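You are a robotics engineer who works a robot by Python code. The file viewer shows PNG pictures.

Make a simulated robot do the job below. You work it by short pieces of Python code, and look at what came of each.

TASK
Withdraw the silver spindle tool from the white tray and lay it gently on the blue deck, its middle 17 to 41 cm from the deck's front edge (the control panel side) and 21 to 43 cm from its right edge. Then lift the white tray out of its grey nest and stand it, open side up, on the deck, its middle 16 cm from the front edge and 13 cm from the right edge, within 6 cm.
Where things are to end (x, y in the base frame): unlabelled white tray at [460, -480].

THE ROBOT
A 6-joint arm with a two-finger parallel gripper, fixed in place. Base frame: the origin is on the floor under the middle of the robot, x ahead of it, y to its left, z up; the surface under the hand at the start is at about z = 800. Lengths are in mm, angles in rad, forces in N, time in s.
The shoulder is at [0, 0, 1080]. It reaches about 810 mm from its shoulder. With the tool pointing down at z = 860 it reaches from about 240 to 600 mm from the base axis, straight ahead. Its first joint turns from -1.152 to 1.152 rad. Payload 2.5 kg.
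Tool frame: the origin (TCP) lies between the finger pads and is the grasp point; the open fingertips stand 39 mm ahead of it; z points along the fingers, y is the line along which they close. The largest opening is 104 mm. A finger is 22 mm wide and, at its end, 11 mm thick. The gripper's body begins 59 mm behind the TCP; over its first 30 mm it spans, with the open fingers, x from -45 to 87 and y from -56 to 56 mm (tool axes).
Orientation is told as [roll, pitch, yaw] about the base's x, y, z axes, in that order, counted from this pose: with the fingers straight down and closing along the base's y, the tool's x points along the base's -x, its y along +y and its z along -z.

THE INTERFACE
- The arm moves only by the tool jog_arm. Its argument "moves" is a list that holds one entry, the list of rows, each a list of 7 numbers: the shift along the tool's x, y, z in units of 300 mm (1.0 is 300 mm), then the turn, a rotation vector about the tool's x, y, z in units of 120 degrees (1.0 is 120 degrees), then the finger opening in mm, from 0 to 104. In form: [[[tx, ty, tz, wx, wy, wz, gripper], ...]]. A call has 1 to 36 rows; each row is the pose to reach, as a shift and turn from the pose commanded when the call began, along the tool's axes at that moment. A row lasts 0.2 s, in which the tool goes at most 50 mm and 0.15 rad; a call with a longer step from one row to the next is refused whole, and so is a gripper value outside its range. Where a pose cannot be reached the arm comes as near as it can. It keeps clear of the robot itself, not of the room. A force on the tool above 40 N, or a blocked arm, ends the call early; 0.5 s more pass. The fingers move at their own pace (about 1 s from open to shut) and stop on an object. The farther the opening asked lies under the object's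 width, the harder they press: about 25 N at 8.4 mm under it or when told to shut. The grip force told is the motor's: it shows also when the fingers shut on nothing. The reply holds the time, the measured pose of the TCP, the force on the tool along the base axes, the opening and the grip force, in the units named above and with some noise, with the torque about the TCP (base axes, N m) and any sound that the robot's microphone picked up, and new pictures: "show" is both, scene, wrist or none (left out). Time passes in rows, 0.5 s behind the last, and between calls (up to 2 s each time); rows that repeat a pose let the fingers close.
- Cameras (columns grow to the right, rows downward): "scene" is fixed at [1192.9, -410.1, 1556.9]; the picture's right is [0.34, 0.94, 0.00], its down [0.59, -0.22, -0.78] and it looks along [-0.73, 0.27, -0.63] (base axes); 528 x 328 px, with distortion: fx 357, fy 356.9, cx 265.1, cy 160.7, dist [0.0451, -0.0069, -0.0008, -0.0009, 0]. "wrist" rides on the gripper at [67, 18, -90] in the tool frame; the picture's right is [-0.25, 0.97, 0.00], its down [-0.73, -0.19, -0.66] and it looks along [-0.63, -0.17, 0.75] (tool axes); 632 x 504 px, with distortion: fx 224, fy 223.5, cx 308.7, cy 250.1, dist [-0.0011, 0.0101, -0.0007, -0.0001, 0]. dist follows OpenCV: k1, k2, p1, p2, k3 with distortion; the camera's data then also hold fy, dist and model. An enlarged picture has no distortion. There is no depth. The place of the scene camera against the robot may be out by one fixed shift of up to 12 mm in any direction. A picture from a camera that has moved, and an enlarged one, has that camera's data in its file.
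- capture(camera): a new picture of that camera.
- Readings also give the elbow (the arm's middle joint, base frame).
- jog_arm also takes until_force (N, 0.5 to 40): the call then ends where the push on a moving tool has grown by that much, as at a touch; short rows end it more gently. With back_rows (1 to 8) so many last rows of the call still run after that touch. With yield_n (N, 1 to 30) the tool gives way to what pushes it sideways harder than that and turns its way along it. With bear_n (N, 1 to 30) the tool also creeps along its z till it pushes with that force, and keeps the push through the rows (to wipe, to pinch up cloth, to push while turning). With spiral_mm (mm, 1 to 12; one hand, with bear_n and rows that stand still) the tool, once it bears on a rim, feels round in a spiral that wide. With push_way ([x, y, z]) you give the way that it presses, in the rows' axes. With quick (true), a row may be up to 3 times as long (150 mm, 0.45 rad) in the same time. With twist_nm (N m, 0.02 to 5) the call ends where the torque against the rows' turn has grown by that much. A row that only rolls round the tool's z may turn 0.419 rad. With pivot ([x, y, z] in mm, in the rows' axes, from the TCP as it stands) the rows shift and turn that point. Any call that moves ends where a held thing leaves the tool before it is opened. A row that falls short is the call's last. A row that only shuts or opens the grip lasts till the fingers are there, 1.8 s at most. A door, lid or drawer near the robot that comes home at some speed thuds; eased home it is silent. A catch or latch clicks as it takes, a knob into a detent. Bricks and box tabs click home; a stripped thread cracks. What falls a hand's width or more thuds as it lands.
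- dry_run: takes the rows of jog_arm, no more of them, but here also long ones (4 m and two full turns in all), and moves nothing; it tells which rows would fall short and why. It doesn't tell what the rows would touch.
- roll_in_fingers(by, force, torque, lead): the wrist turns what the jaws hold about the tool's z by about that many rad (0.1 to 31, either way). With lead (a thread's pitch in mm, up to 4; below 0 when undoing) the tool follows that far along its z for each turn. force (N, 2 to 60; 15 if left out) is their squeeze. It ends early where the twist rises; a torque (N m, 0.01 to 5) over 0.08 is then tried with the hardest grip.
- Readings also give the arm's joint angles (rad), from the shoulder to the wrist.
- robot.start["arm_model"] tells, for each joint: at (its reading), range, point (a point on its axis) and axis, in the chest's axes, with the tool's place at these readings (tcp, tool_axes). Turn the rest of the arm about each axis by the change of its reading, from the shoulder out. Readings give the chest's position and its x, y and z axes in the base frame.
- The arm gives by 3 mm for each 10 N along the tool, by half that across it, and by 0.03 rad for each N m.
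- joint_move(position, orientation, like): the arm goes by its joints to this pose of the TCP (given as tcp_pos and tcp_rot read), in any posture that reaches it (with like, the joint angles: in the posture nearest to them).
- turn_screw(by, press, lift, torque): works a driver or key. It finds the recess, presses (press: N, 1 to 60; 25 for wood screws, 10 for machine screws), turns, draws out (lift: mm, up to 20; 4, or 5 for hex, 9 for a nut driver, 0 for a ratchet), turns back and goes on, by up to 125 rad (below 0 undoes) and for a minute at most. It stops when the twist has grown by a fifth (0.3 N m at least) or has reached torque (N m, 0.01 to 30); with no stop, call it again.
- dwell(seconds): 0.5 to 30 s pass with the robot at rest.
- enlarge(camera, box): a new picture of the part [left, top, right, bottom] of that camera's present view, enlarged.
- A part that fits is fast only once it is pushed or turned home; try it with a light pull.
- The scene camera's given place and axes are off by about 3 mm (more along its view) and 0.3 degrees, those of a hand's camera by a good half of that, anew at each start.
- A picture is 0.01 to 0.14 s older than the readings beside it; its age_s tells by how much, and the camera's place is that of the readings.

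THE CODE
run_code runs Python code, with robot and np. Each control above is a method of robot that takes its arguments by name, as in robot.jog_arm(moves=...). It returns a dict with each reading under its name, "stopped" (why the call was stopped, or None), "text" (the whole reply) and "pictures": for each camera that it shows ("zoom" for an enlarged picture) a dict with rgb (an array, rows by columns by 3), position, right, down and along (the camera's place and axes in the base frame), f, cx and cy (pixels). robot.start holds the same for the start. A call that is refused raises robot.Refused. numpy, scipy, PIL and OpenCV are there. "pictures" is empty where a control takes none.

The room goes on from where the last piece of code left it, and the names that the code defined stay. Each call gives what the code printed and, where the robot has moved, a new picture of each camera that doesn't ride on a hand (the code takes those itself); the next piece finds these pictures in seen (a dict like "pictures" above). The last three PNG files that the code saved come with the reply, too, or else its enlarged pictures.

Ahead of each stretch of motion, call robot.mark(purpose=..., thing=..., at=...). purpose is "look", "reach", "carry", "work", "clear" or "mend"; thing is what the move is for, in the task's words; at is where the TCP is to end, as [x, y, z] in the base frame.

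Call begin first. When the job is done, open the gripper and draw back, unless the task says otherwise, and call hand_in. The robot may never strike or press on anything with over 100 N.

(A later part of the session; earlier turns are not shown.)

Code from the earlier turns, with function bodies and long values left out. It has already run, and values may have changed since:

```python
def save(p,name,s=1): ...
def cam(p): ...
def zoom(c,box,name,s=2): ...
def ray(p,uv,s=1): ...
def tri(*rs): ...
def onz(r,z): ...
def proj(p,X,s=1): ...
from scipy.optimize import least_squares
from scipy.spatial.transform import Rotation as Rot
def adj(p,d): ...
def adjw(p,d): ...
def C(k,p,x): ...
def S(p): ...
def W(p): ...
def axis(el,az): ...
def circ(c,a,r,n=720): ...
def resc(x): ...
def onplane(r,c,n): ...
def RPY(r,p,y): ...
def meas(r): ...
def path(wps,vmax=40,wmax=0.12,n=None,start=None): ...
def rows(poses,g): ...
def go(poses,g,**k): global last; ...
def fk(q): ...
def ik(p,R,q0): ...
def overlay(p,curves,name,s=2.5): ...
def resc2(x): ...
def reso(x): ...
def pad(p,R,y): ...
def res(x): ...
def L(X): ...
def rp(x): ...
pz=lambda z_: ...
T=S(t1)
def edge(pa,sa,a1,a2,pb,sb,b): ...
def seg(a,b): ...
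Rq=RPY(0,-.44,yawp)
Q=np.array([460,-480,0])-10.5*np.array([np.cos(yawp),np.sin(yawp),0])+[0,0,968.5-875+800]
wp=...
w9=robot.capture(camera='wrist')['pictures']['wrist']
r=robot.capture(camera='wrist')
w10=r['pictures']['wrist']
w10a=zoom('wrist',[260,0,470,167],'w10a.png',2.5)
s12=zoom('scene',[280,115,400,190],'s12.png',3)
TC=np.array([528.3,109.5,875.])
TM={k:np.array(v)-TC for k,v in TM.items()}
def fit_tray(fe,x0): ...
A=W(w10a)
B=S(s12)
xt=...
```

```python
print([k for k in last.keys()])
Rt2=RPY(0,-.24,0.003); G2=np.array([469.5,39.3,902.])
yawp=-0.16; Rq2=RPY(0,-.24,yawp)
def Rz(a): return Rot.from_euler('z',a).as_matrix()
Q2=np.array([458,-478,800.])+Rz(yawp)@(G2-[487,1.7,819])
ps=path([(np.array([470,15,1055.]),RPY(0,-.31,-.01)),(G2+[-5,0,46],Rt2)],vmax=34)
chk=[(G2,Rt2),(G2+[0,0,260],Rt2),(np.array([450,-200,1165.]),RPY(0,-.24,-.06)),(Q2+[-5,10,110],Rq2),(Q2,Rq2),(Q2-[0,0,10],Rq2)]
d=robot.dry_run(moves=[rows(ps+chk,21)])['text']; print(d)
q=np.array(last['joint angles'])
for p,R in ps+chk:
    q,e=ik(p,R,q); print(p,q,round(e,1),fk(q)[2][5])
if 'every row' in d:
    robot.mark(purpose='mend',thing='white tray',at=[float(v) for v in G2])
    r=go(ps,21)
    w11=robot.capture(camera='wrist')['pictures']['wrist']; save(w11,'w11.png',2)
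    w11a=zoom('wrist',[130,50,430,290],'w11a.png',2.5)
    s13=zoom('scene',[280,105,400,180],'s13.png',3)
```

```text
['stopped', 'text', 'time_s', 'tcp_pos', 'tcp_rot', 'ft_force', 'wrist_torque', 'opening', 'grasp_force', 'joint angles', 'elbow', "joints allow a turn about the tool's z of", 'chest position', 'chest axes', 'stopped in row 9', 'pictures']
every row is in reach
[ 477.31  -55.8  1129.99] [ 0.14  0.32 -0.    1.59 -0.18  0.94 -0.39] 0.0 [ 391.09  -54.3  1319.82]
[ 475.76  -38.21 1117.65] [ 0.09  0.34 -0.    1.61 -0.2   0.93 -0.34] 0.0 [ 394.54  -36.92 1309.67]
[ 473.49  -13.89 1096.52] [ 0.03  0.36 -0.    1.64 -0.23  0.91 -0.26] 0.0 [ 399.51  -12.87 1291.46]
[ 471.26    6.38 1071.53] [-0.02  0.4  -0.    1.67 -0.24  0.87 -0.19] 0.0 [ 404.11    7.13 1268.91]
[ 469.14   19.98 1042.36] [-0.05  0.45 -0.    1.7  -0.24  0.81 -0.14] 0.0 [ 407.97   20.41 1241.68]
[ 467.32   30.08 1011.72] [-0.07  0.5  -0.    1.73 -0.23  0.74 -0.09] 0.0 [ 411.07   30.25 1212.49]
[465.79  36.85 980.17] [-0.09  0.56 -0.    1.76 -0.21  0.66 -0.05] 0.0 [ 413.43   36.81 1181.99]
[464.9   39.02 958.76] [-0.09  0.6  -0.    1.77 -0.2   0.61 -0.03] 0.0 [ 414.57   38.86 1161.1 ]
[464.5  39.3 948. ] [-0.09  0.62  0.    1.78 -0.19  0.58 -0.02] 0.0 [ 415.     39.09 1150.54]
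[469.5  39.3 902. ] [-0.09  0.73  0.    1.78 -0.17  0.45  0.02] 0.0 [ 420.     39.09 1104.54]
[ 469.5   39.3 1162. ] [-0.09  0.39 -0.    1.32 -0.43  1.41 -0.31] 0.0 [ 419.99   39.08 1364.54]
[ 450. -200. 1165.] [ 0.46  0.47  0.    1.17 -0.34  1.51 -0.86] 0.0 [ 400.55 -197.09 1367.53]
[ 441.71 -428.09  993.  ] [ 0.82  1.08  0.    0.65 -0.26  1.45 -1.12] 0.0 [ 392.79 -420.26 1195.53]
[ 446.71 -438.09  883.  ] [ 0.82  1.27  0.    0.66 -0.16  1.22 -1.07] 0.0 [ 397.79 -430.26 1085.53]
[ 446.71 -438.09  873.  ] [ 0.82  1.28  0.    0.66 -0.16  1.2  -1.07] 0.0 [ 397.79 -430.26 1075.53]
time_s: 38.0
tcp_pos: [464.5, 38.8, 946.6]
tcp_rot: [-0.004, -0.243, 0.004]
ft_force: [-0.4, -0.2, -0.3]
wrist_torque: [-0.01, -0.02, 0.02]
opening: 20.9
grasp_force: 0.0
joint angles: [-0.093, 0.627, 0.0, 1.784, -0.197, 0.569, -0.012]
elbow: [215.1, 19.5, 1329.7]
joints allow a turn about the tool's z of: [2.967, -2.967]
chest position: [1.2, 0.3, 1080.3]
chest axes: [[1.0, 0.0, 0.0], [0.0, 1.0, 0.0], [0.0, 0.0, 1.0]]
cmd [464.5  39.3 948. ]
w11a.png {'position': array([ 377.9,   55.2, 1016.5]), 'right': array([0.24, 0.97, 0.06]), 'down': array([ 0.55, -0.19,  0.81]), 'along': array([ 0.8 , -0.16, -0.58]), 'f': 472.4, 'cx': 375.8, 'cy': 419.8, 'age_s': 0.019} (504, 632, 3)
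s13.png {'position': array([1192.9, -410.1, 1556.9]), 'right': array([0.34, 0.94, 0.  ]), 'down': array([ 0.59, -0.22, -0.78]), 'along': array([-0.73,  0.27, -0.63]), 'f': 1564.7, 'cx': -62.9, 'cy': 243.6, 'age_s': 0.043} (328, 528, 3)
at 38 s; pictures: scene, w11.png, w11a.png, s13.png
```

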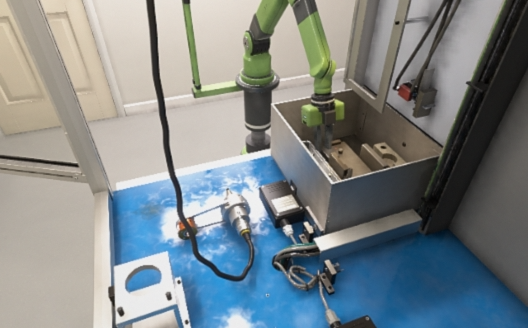

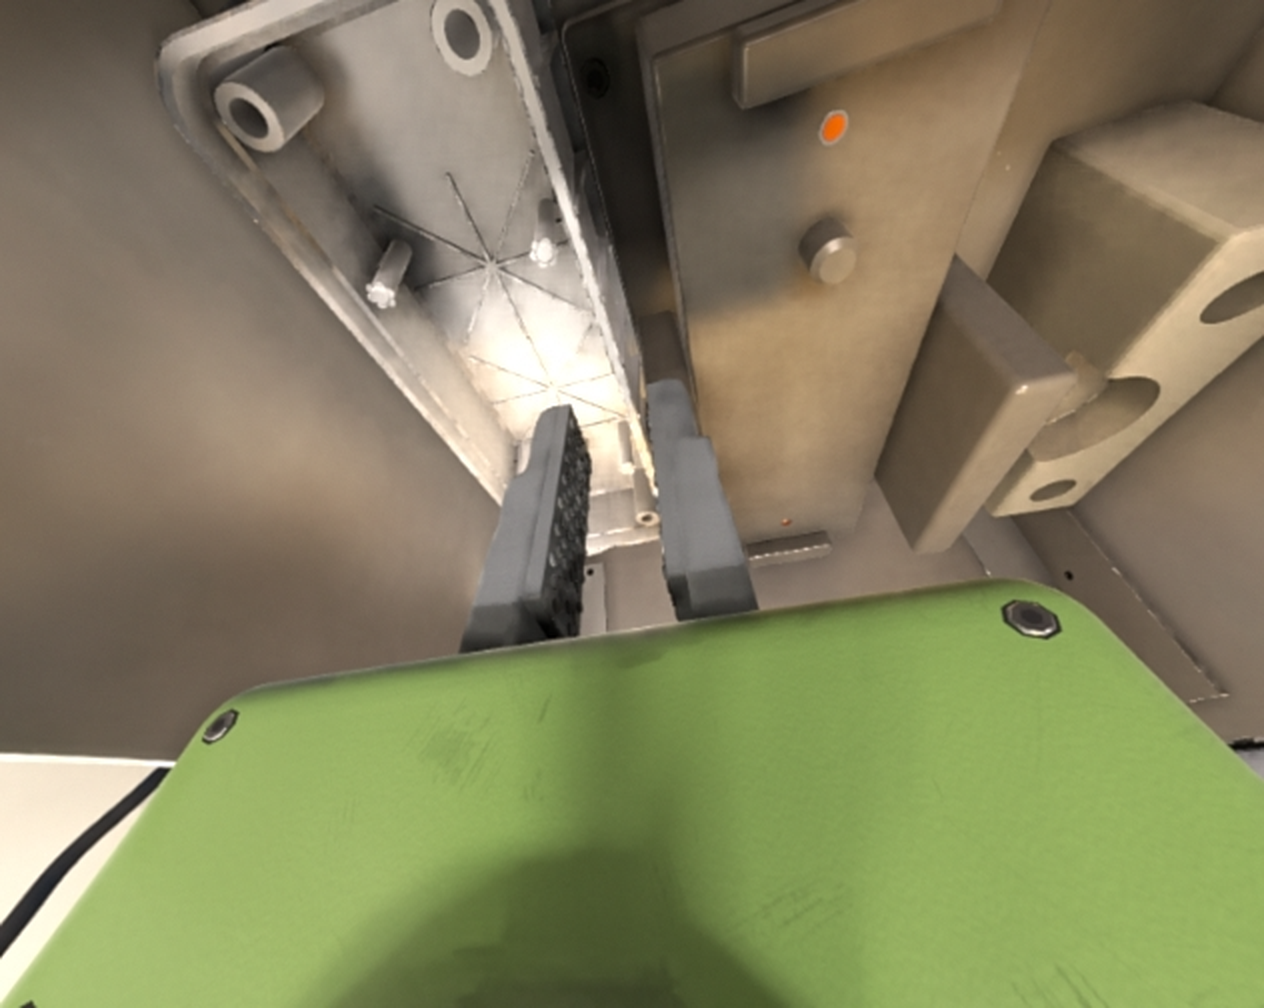

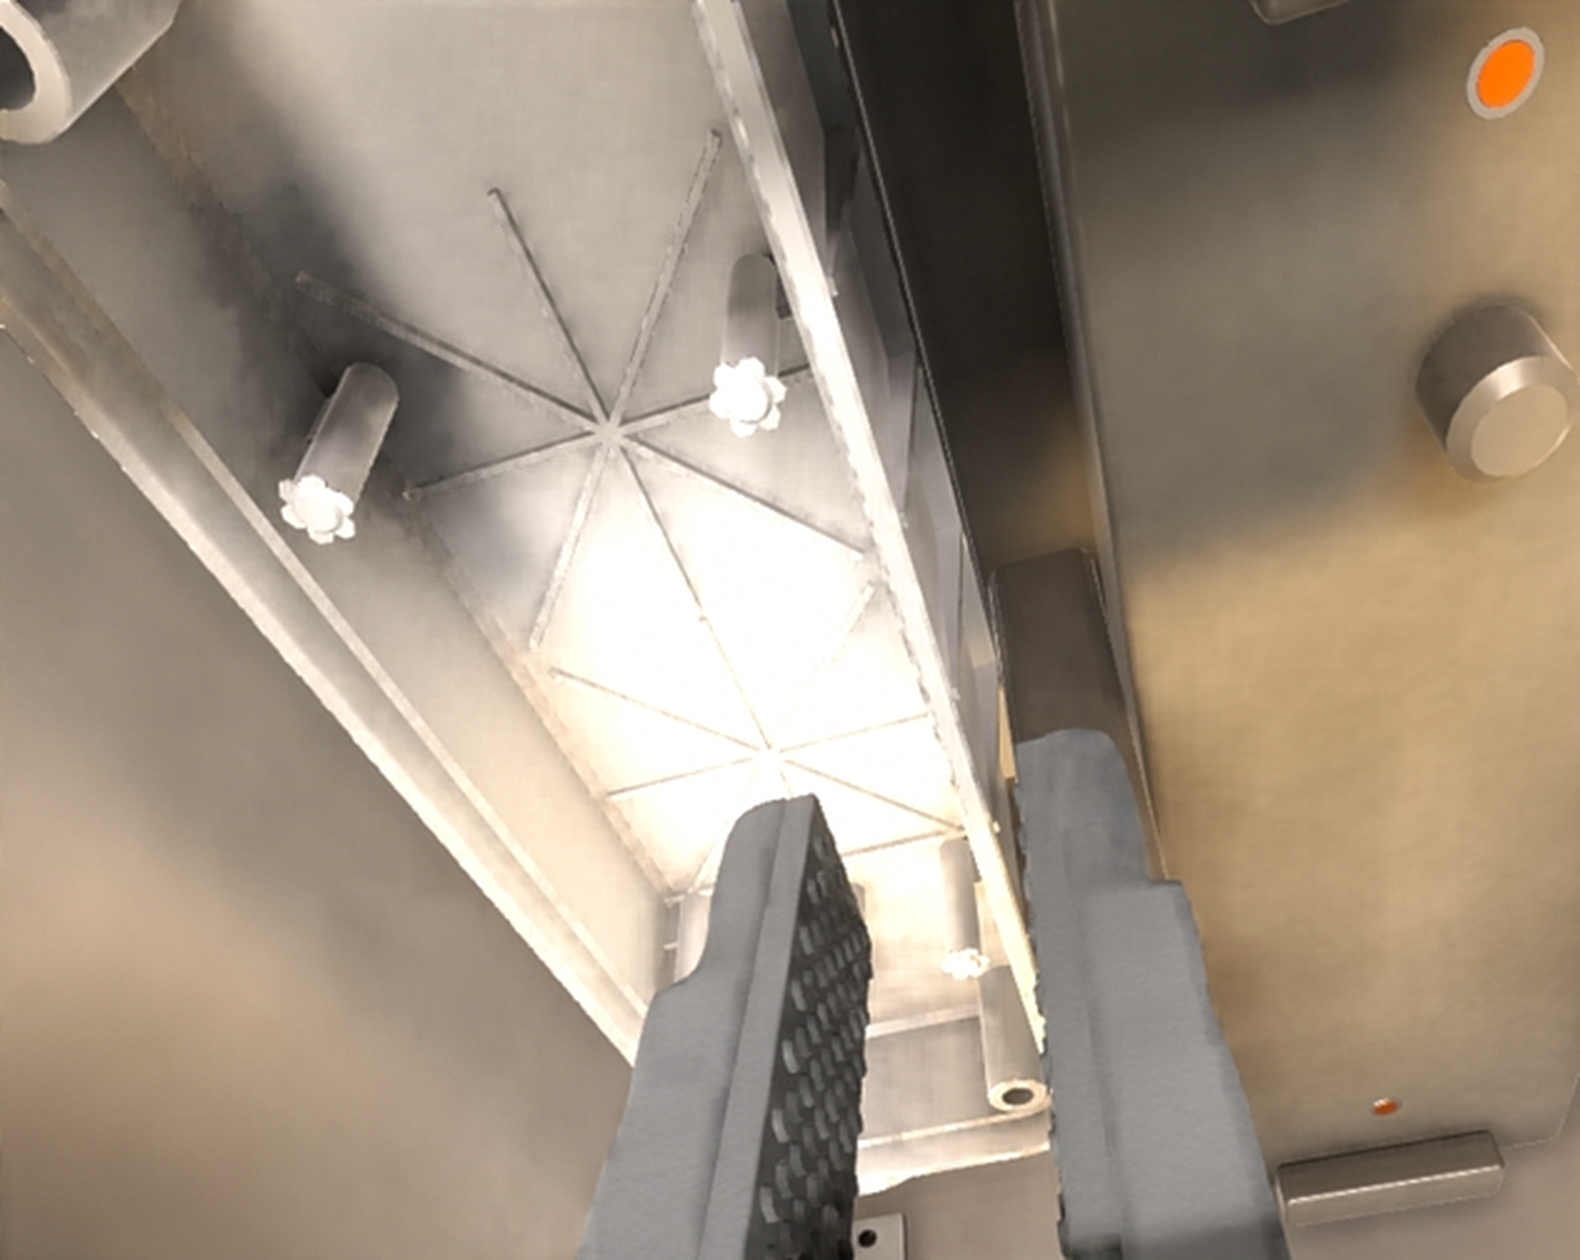

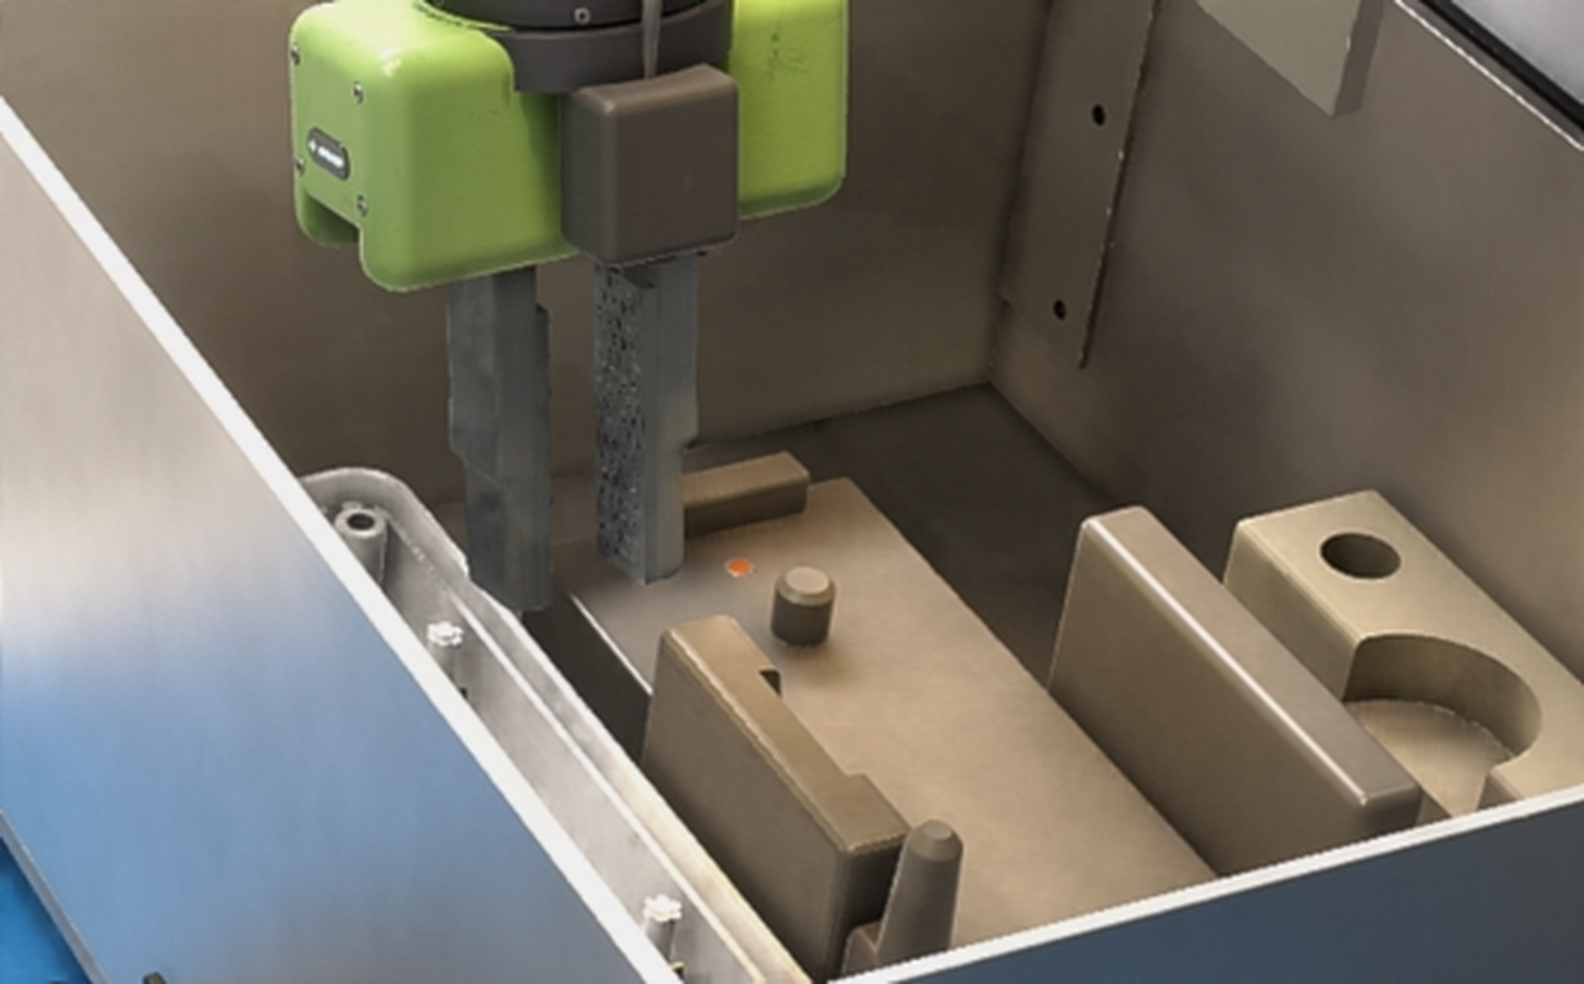

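```python
A2=W(w11a);A3=W(w11)
xt=fit_tray([(A2,2.5,(747,397),'pFL'),(A2,2.5,(317,508),'pFR'),(A2,2.5,(965,963),'pBL'),(A2,2.5,(1017,1096),'bossD'),(A2,2.5,(610,435),'star1'),(A2,2.5,(772,754),'star2'),(A3,2,(461,35),'bossB'),(A3,2,(249,118),'bossA'),(B,3,(358,390),'bossB'),(B,3,(444,503),'pFL'),(B,3,(661,777),'pBL')],xt)
zr=xt[2]+72.5
for uv in [(700,20),(742,20),(868,500),(895,500),(930,700),(952,700)]: print(uv,onz(ray(A2,uv,2.5),zr))
yw=np.mean([onz(ray(A2,uv,2.5),zr)[1] for uv in [(930,700),(952,700)]])
G2=np.array([469.5,yw,zr-28.5+40.5]); print(G2)
assert abs(yw-39.3)<3 and abs(G2[2]-902)<4
robot.mark(purpose='mend',thing='white tray',at=[float(v) for v in G2])
r=go(path([(G2,Rt2)],n=5),21,until_force=4)
if r['stopped'] is None: r=go([(G2,Rt2)],0)
w12=robot.capture(camera='wrist')['pictures']['wrist']; save(w12,'w12.png',2)
s14=zoom('scene',[280,115,400,190],'s14.png',3)
```

```text
tray [486.831, 2.201, 817.135, 0.014, 0.005, 0.009] 3.06
(700, 20) [402.68  36.18 889.64]
(742, 20) [403.58  39.56 889.64]
(868, 500) [446.69  37.53 889.64]
(895, 500) [447.54  40.48 889.64]
(930, 700) [475.49  37.41 889.64]
(952, 700) [476.34  40.22 889.64]
[469.5   38.81 901.64]
time_s: 40.2
tcp_pos: [469.9, 37.3, 900.4]
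tcp_rot: [-0.004, -0.243, 0.004]
ft_force: [0.1, -0.8, 0.5]
wrist_torque: [0.02, 0.03, 0.0]
opening: 20.9
grasp_force: 0.1
joint angles: [-0.091, 0.731, 0.0, 1.785, -0.176, 0.443, 0.031]
elbow: [238.8, 19.1, 1305.5]
joints allow a turn about the tool's z of: [2.967, -2.967]
chest position: [1.2, 0.3, 1080.3]
chest axes: [[1.0, 0.0, 0.0], [0.0, 1.0, 0.0], [0.0, 0.0, 1.0]]
cmd [469.5   38.81 901.64]
time_s: 41.0
tcp_pos: [469.8, 37.4, 900.2]
tcp_rot: [0.0, -0.242, 0.003]
ft_force: [0.5, -0.1, 0.4]
mean force: [-0.09, -0.01, 0.07]
wrist_torque: [0.06, 0.15, 0.07]
opening: 6.4
grasp_force: 25.5
joint angles: [-0.089, 0.731, 0.0, 1.787, -0.168, 0.442, 0.023]
elbow: [239.0, 21.3, 1307.4]
joints allow a turn about the tool's z of: [2.967, -2.967]
chest position: [1.2, 0.3, 1080.3]
chest axes: [[1.0, 0.0, 0.0], [0.0, 1.0, 0.0], [0.0, 0.0, 1.0]]
cmd [469.5   38.81 901.64]
s14.png {'position': array([1192.9, -410.1, 1556.9]), 'right': array([0.34, 0.94, 0.  ]), 'down': array([ 0.59, -0.22, -0.78]), 'along': array([-0.73,  0.27, -0.63]), 'f': 1564.7, 'cx': -62.9, 'cy': 200.0, 'age_s': 0.02} (328, 528, 3)
at 41 s; pictures: scene, w12.png, s14.png
```

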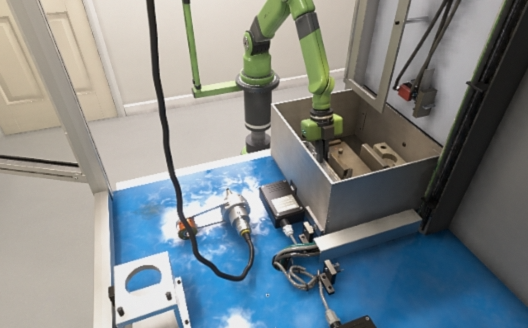

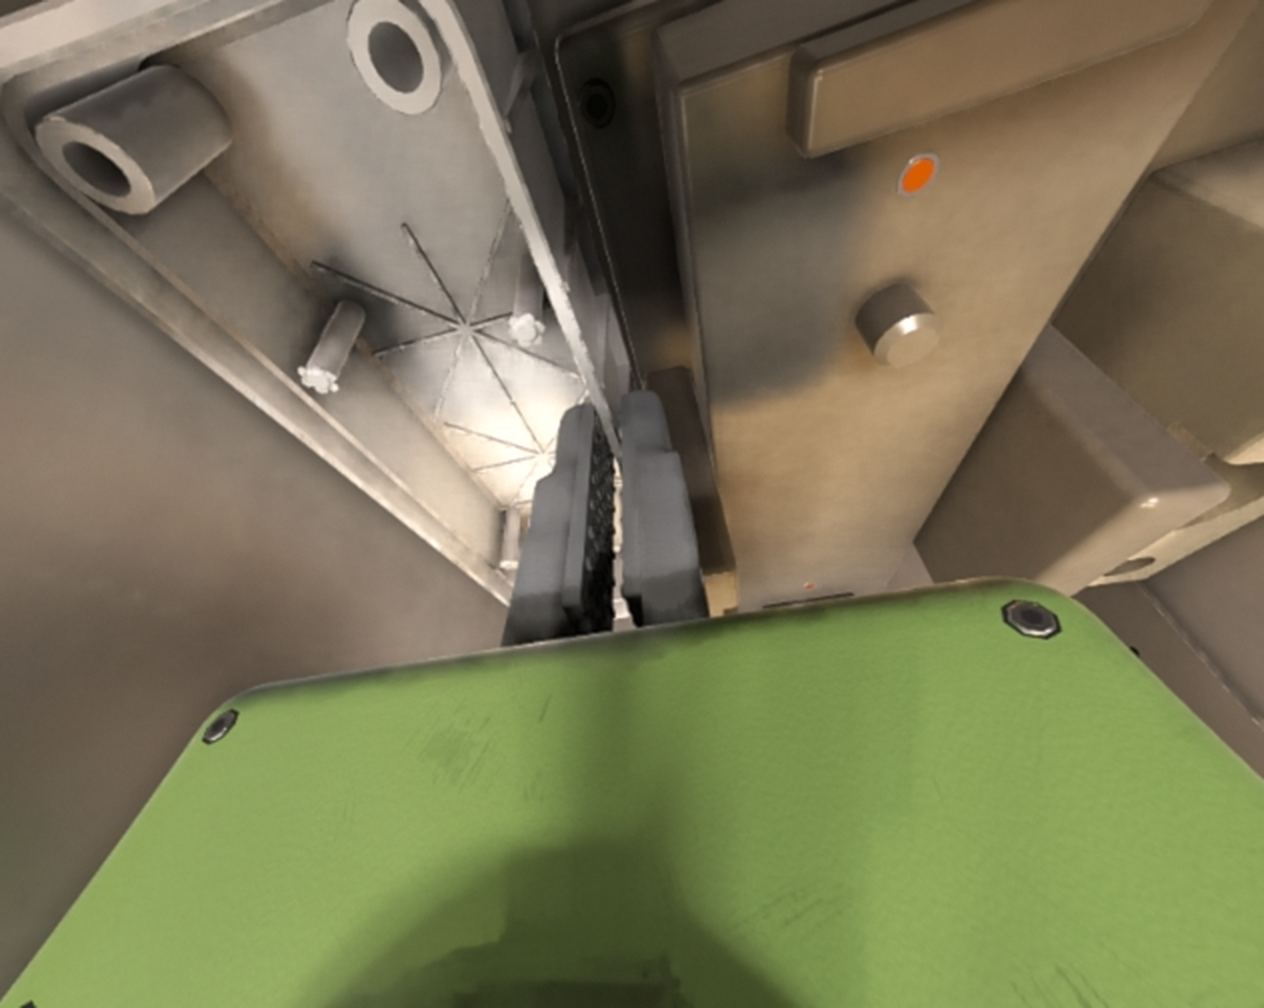

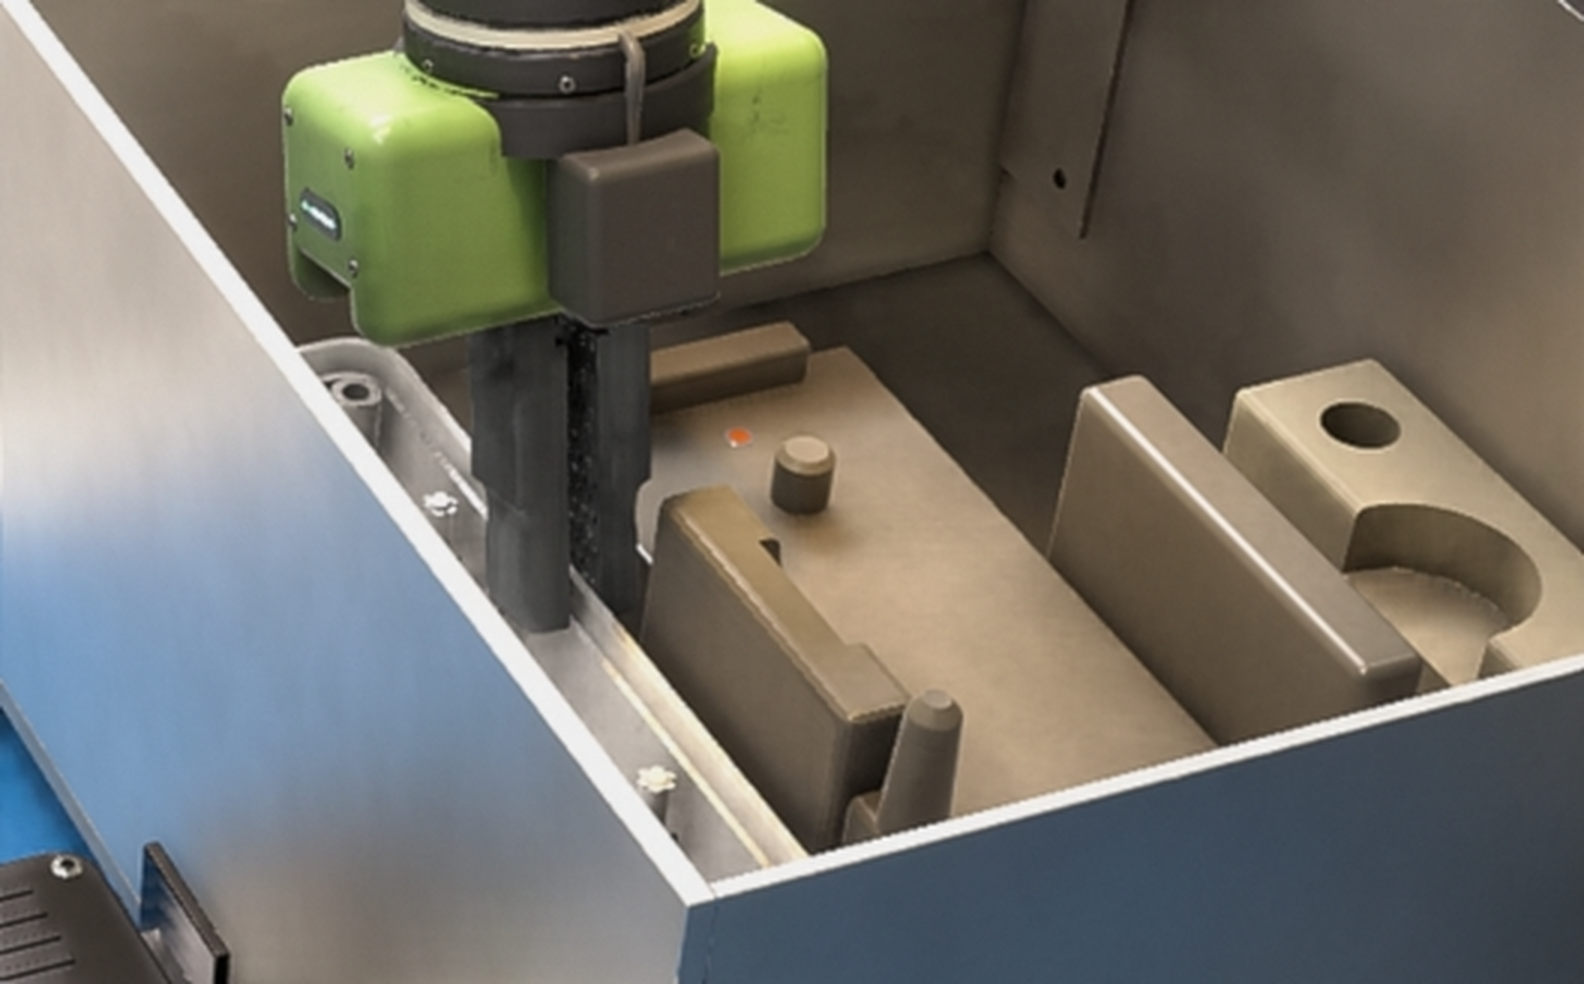

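```python
robot.mark(purpose='mend',thing='white tray',at=[469.5,37.3,1025])
r=go(path([(np.array([469.5,37.3,915.]),Rt2),(np.array([469.5,37.3,1025.]),Rt2)],n=12),0,until_force=9)
w13=robot.capture(camera='wrist')['pictures']['wrist']; save(w13,'w13.png',2)
s15=zoom('scene',[275,95,405,190],'s15.png',3)
```

```text
time_s: 46.4
tcp_pos: [468.1, 37.9, 1024.6]
tcp_rot: [0.0, -0.241, 0.002]
ft_force: [0.2, -0.2, -1.7]
wrist_torque: [0.09, 0.03, 0.0]
opening: 6.4
grasp_force: 24.6
joint angles: [-0.089, 0.499, 0.0, 1.669, -0.255, 0.853, -0.117]
elbow: [179.5, 15.2, 1356.5]
joints allow a turn about the tool's z of: [3.142, -2.793]
chest position: [1.2, 0.3, 1080.3]
chest axes: [[1.0, 0.0, 0.0], [0.0, 1.0, 0.0], [0.0, 0.0, 1.0]]
cmd [ 469.5   37.3 1025. ]
s15.png {'position': array([1192.9, -410.1, 1556.9]), 'right': array([0.34, 0.94, 0.  ]), 'down': array([ 0.59, -0.22, -0.78]), 'along': array([-0.73,  0.27, -0.63]), 'f': 1235.2, 'cx': 6.3, 'cy': 227.0, 'age_s': 0.024} (328, 528, 3)
at 46 s; pictures: scene, w13.png, s15.png
```

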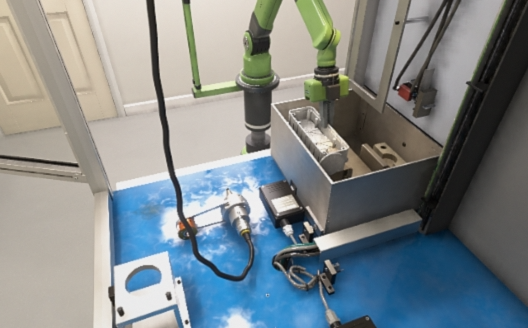

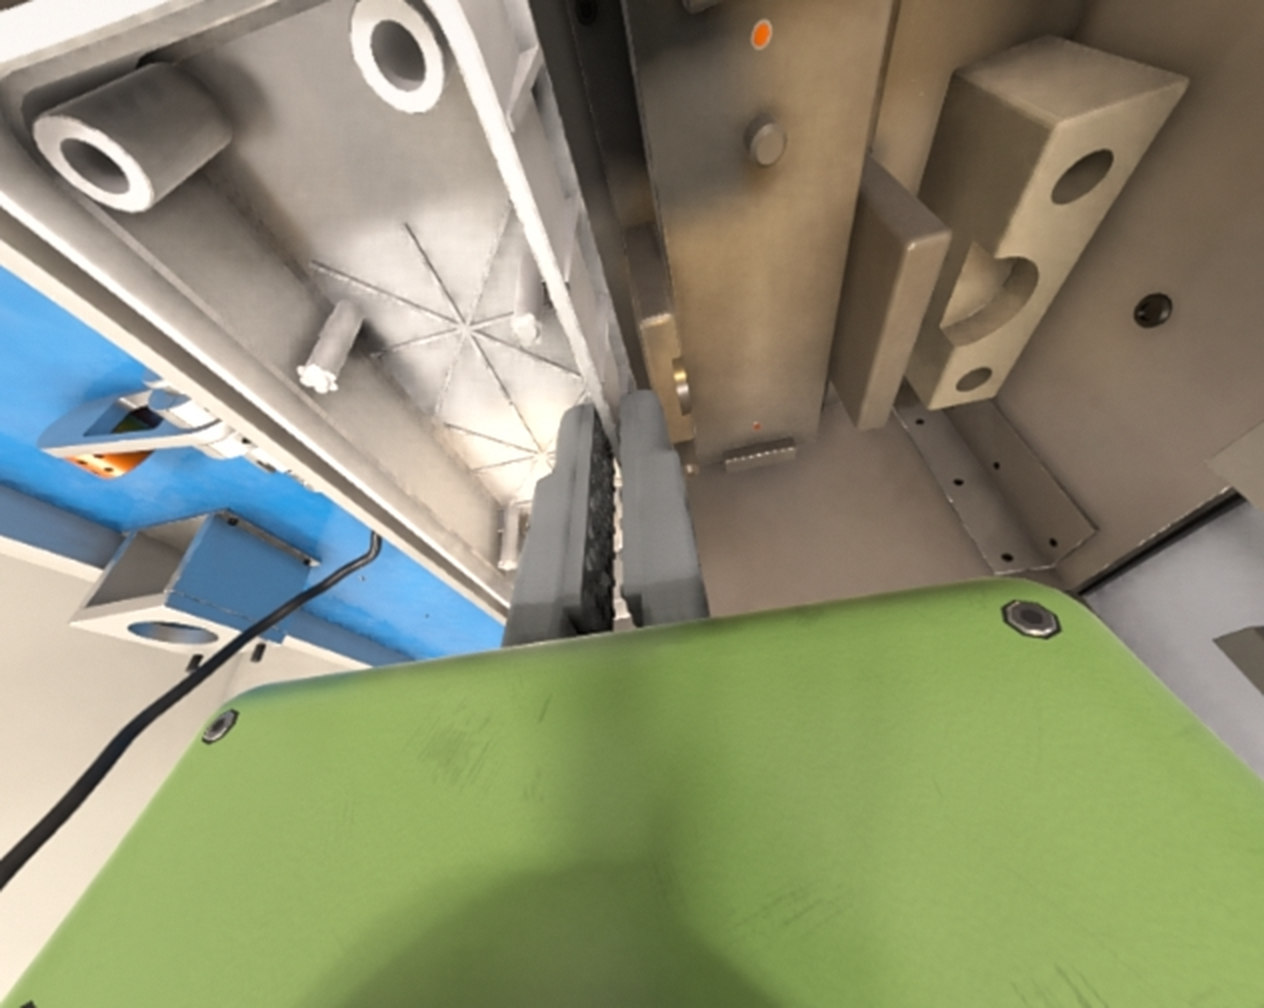

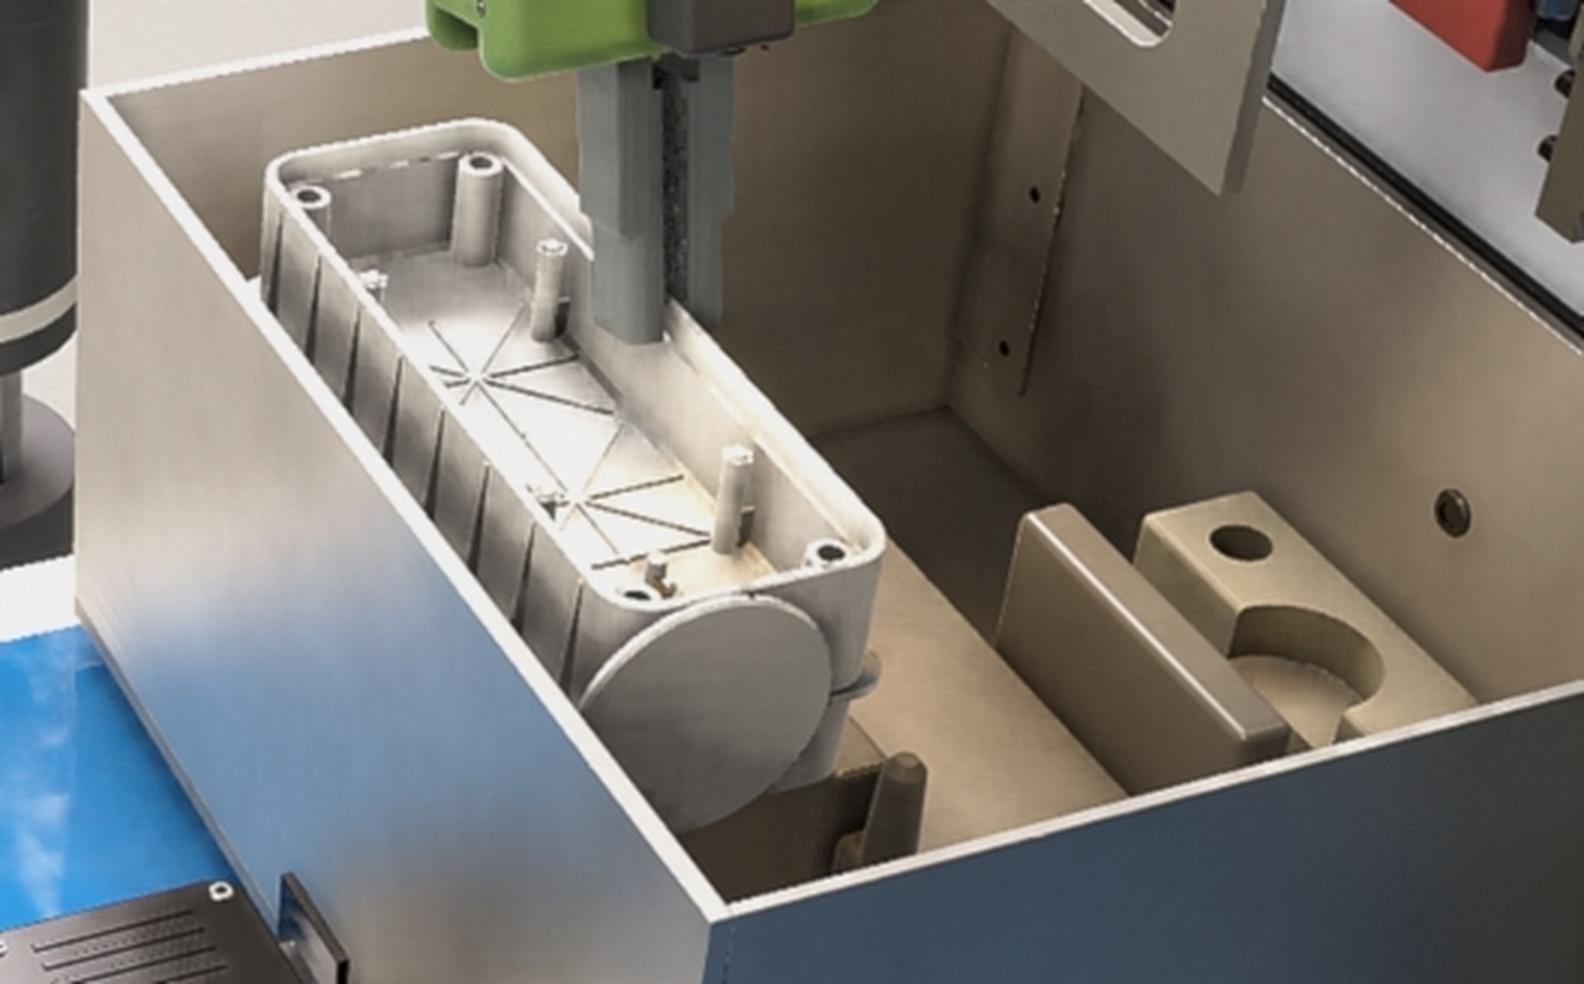

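```python
Q2=np.array([459,-479,800.])+Rz(yawp)@(np.array([469.8,37.4,900.2])-[486.9,0.6,818]); print(Q2)
wp=[(np.array([469,38.5,1115.]),Rt2),(np.array([466,5,1158.]),Rt2),(np.array([460,-90,1162.]),RPY(0,-.24,-.03)),(np.array([443,-335,1075.]),RPY(0,-.24,-.125)),(Q2+[0,5,85],Rq2),(Q2+[0,0,15],Rq2)]
ps=path(wp,n=36); P=np.array([p for p,_ in ps]); print(P[:14],np.linalg.norm(np.diff(P,axis=0),axis=1).max())
d=robot.dry_run(moves=[rows(ps,0)])['text']; print(d)
if 'every row' in d:
    robot.mark(purpose='carry',thing='white tray',at=[float(v) for v in Q2])
    r=go(ps,0)
    w14=robot.capture(camera='wrist')['pictures']['wrist']; save(w14,'w14.png',2)
    s16=zoom('scene',[90,160,230,260],'s16.png',3)
```

```text
[ 447.98 -439.95  882.2 ]
[[ 469.5    37.54 1032.13]
 [ 469.48   37.92 1046.4 ]
 [ 469.4    38.29 1067.8 ]
 [ 469.26   38.46 1089.21]
 [ 469.05   38.5  1110.62]
 [ 468.46   33.73 1131.17]
 [ 467.33   21.11 1148.33]
 [ 465.83    2.76 1158.25]
 [ 464.37  -18.53 1159.98]
 [ 463.06  -39.87 1161.04]
 [ 461.79  -61.23 1161.68]
 [ 460.48  -82.59 1161.98]
 [ 459.04 -103.94 1161.6 ]
 [ 457.42 -125.19 1159.54]] 21.407834436051157
every row is in reach
time_s: 54.0
tcp_pos: [448.7, -441.0, 896.7]
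tcp_rot: [-0.006, -0.24, -0.157]
ft_force: [0.5, -0.2, -1.6]
wrist_torque: [0.11, 0.05, -0.02]
opening: 6.4
grasp_force: 25.1
joint angles: [0.826, 1.258, 0.0, 0.625, -0.187, 1.262, -1.082]
elbow: [219.3, -239.0, 1155.2]
joints allow a turn about the tool's z of: [4.014, -1.92]
chest position: [1.2, 0.3, 1080.3]
chest axes: [[1.0, 0.0, 0.0], [0.0, 1.0, 0.0], [0.0, 0.0, 1.0]]
cmd [ 447.98 -439.95  897.2 ]
s16.png {'position': array([1192.9, -410.1, 1556.9]), 'right': array([0.34, 0.94, 0.  ]), 'down': array([ 0.59, -0.22, -0.78]), 'along': array([-0.73,  0.27, -0.63]), 'f': 1176.1, 'cx': 606.6, 'cy': 2.1, 'age_s': 0.039} (328, 528, 3)
at 54 s; pictures: scene, w14.png, s16.png
```

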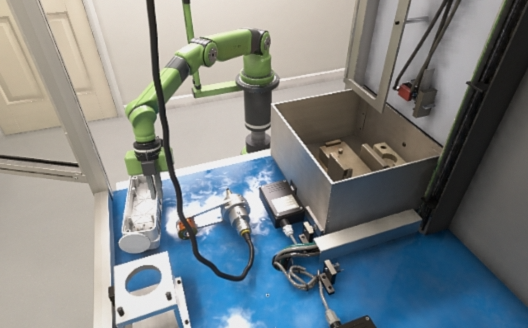

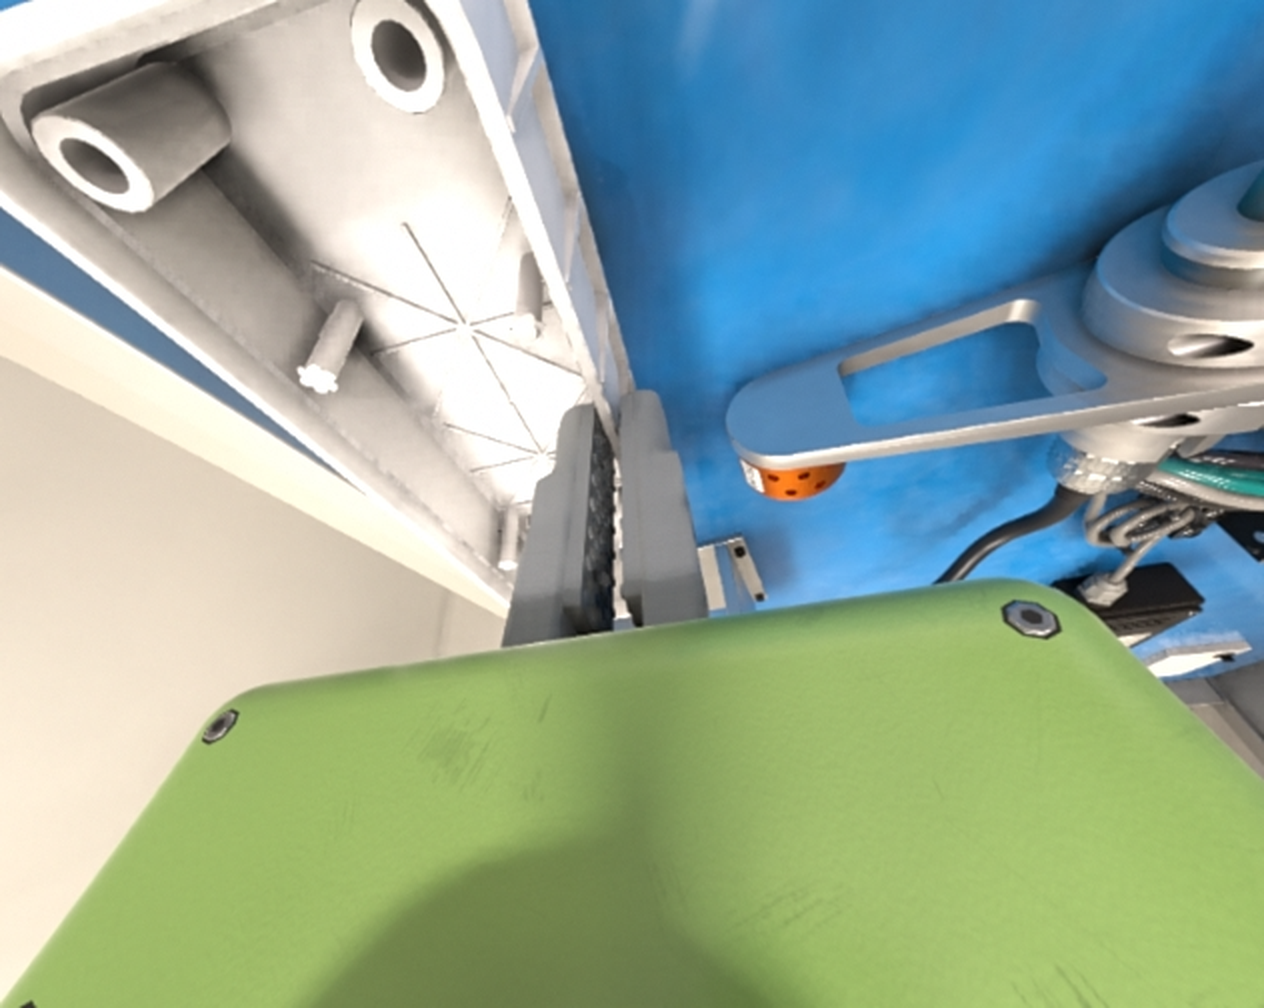

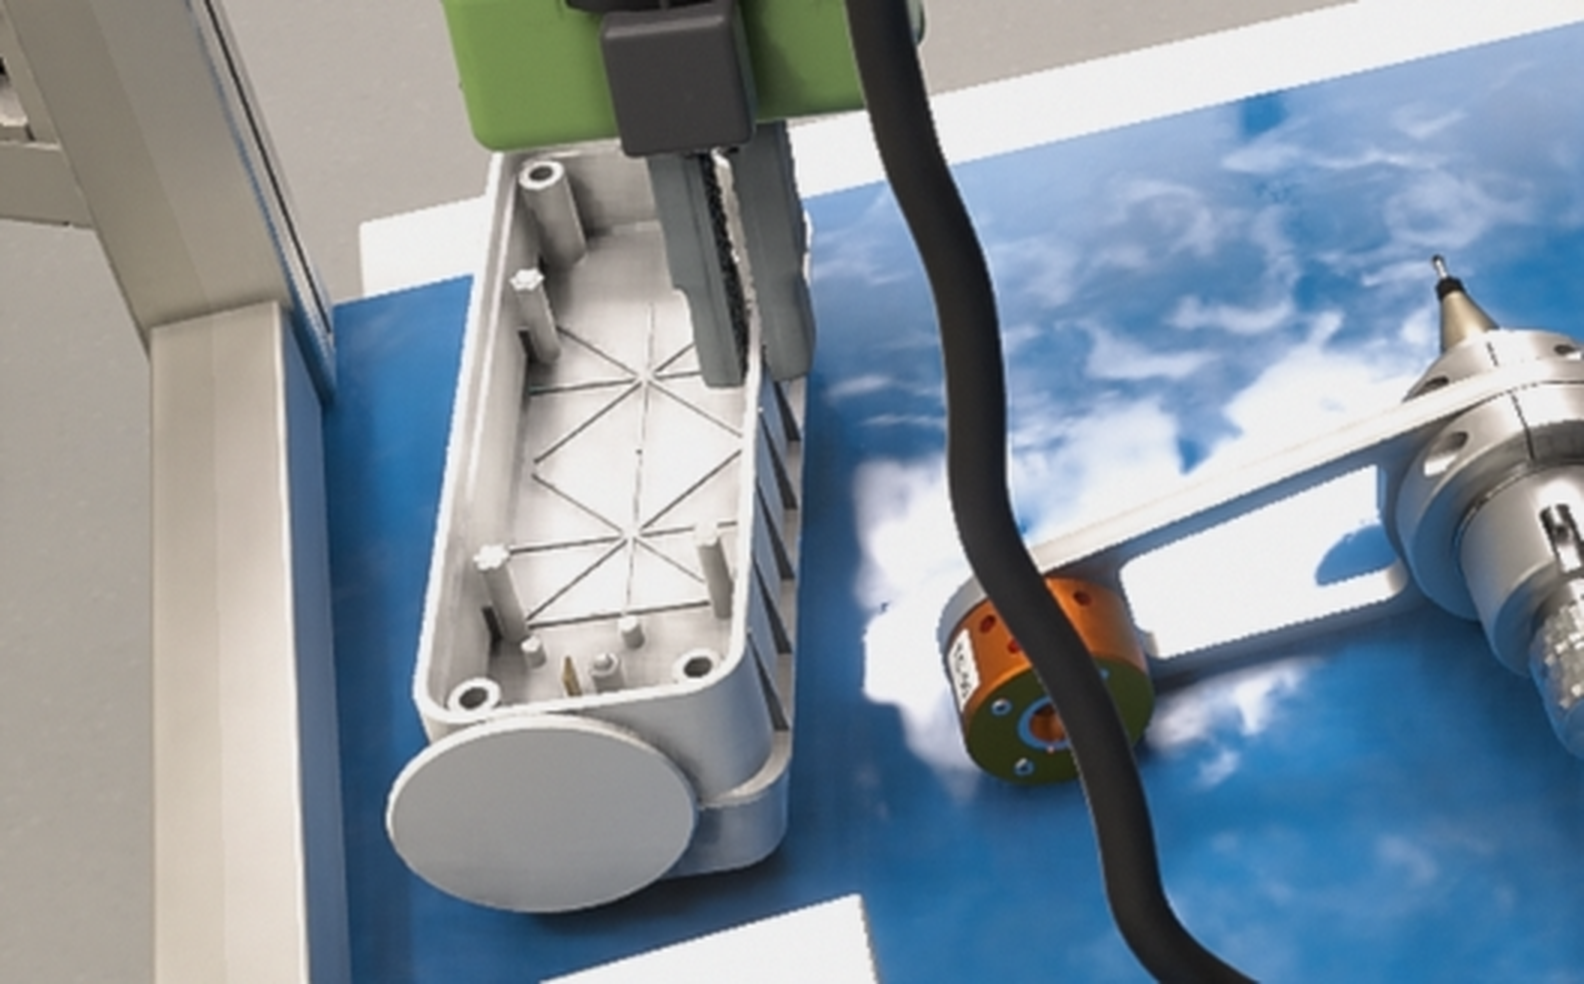

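```python
robot.mark(purpose='carry',thing='white tray',at=[float(v) for v in Q2])
Rq3=RPY(0.004,-.24,yawp)
zs_=[894,890,887]+list(np.arange(885.4,874,-1.5))
r=go([(np.array([Q2[0],Q2[1],z_]),Rq3) for z_ in zs_],0,until_force=3.5)
s17=zoom('scene',[90,165,230,265],'s17.png',3)
```

```text
time_s: 56.4
tcp_pos: [447.0, -441.4, 881.0]
tcp_rot: [0.007, -0.239, -0.162]
ft_force: [-0.2, -0.3, -1.2]
wrist_torque: [0.09, -0.04, 0.02]
opening: 6.4
grasp_force: 24.9
joint angles: [0.829, 1.288, 0.0, 0.613, -0.169, 1.248, -1.087]
elbow: [214.8, -239.3, 1147.2]
joints allow a turn about the tool's z of: [4.014, -1.92]
chest position: [1.2, 0.3, 1080.3]
chest axes: [[1.0, 0.0, 0.0], [0.0, 1.0, 0.0], [0.0, 0.0, 1.0]]
stopped in row 10: the force on the tool changed by as much as was asked; the commanded pose now lies on the row's line, as far along as the tool got
cmd [ 447.  -441.4  881. ]
s17.png {'position': array([1192.9, -410.1, 1556.9]), 'right': array([0.34, 0.94, 0.  ]), 'down': array([ 0.59, -0.22, -0.78]), 'along': array([-0.73,  0.27, -0.63]), 'f': 1176.1, 'cx': 606.6, 'cy': -14.2, 'age_s': 0.037} (328, 528, 3)
at 56 s; pictures: scene, s17.png
```

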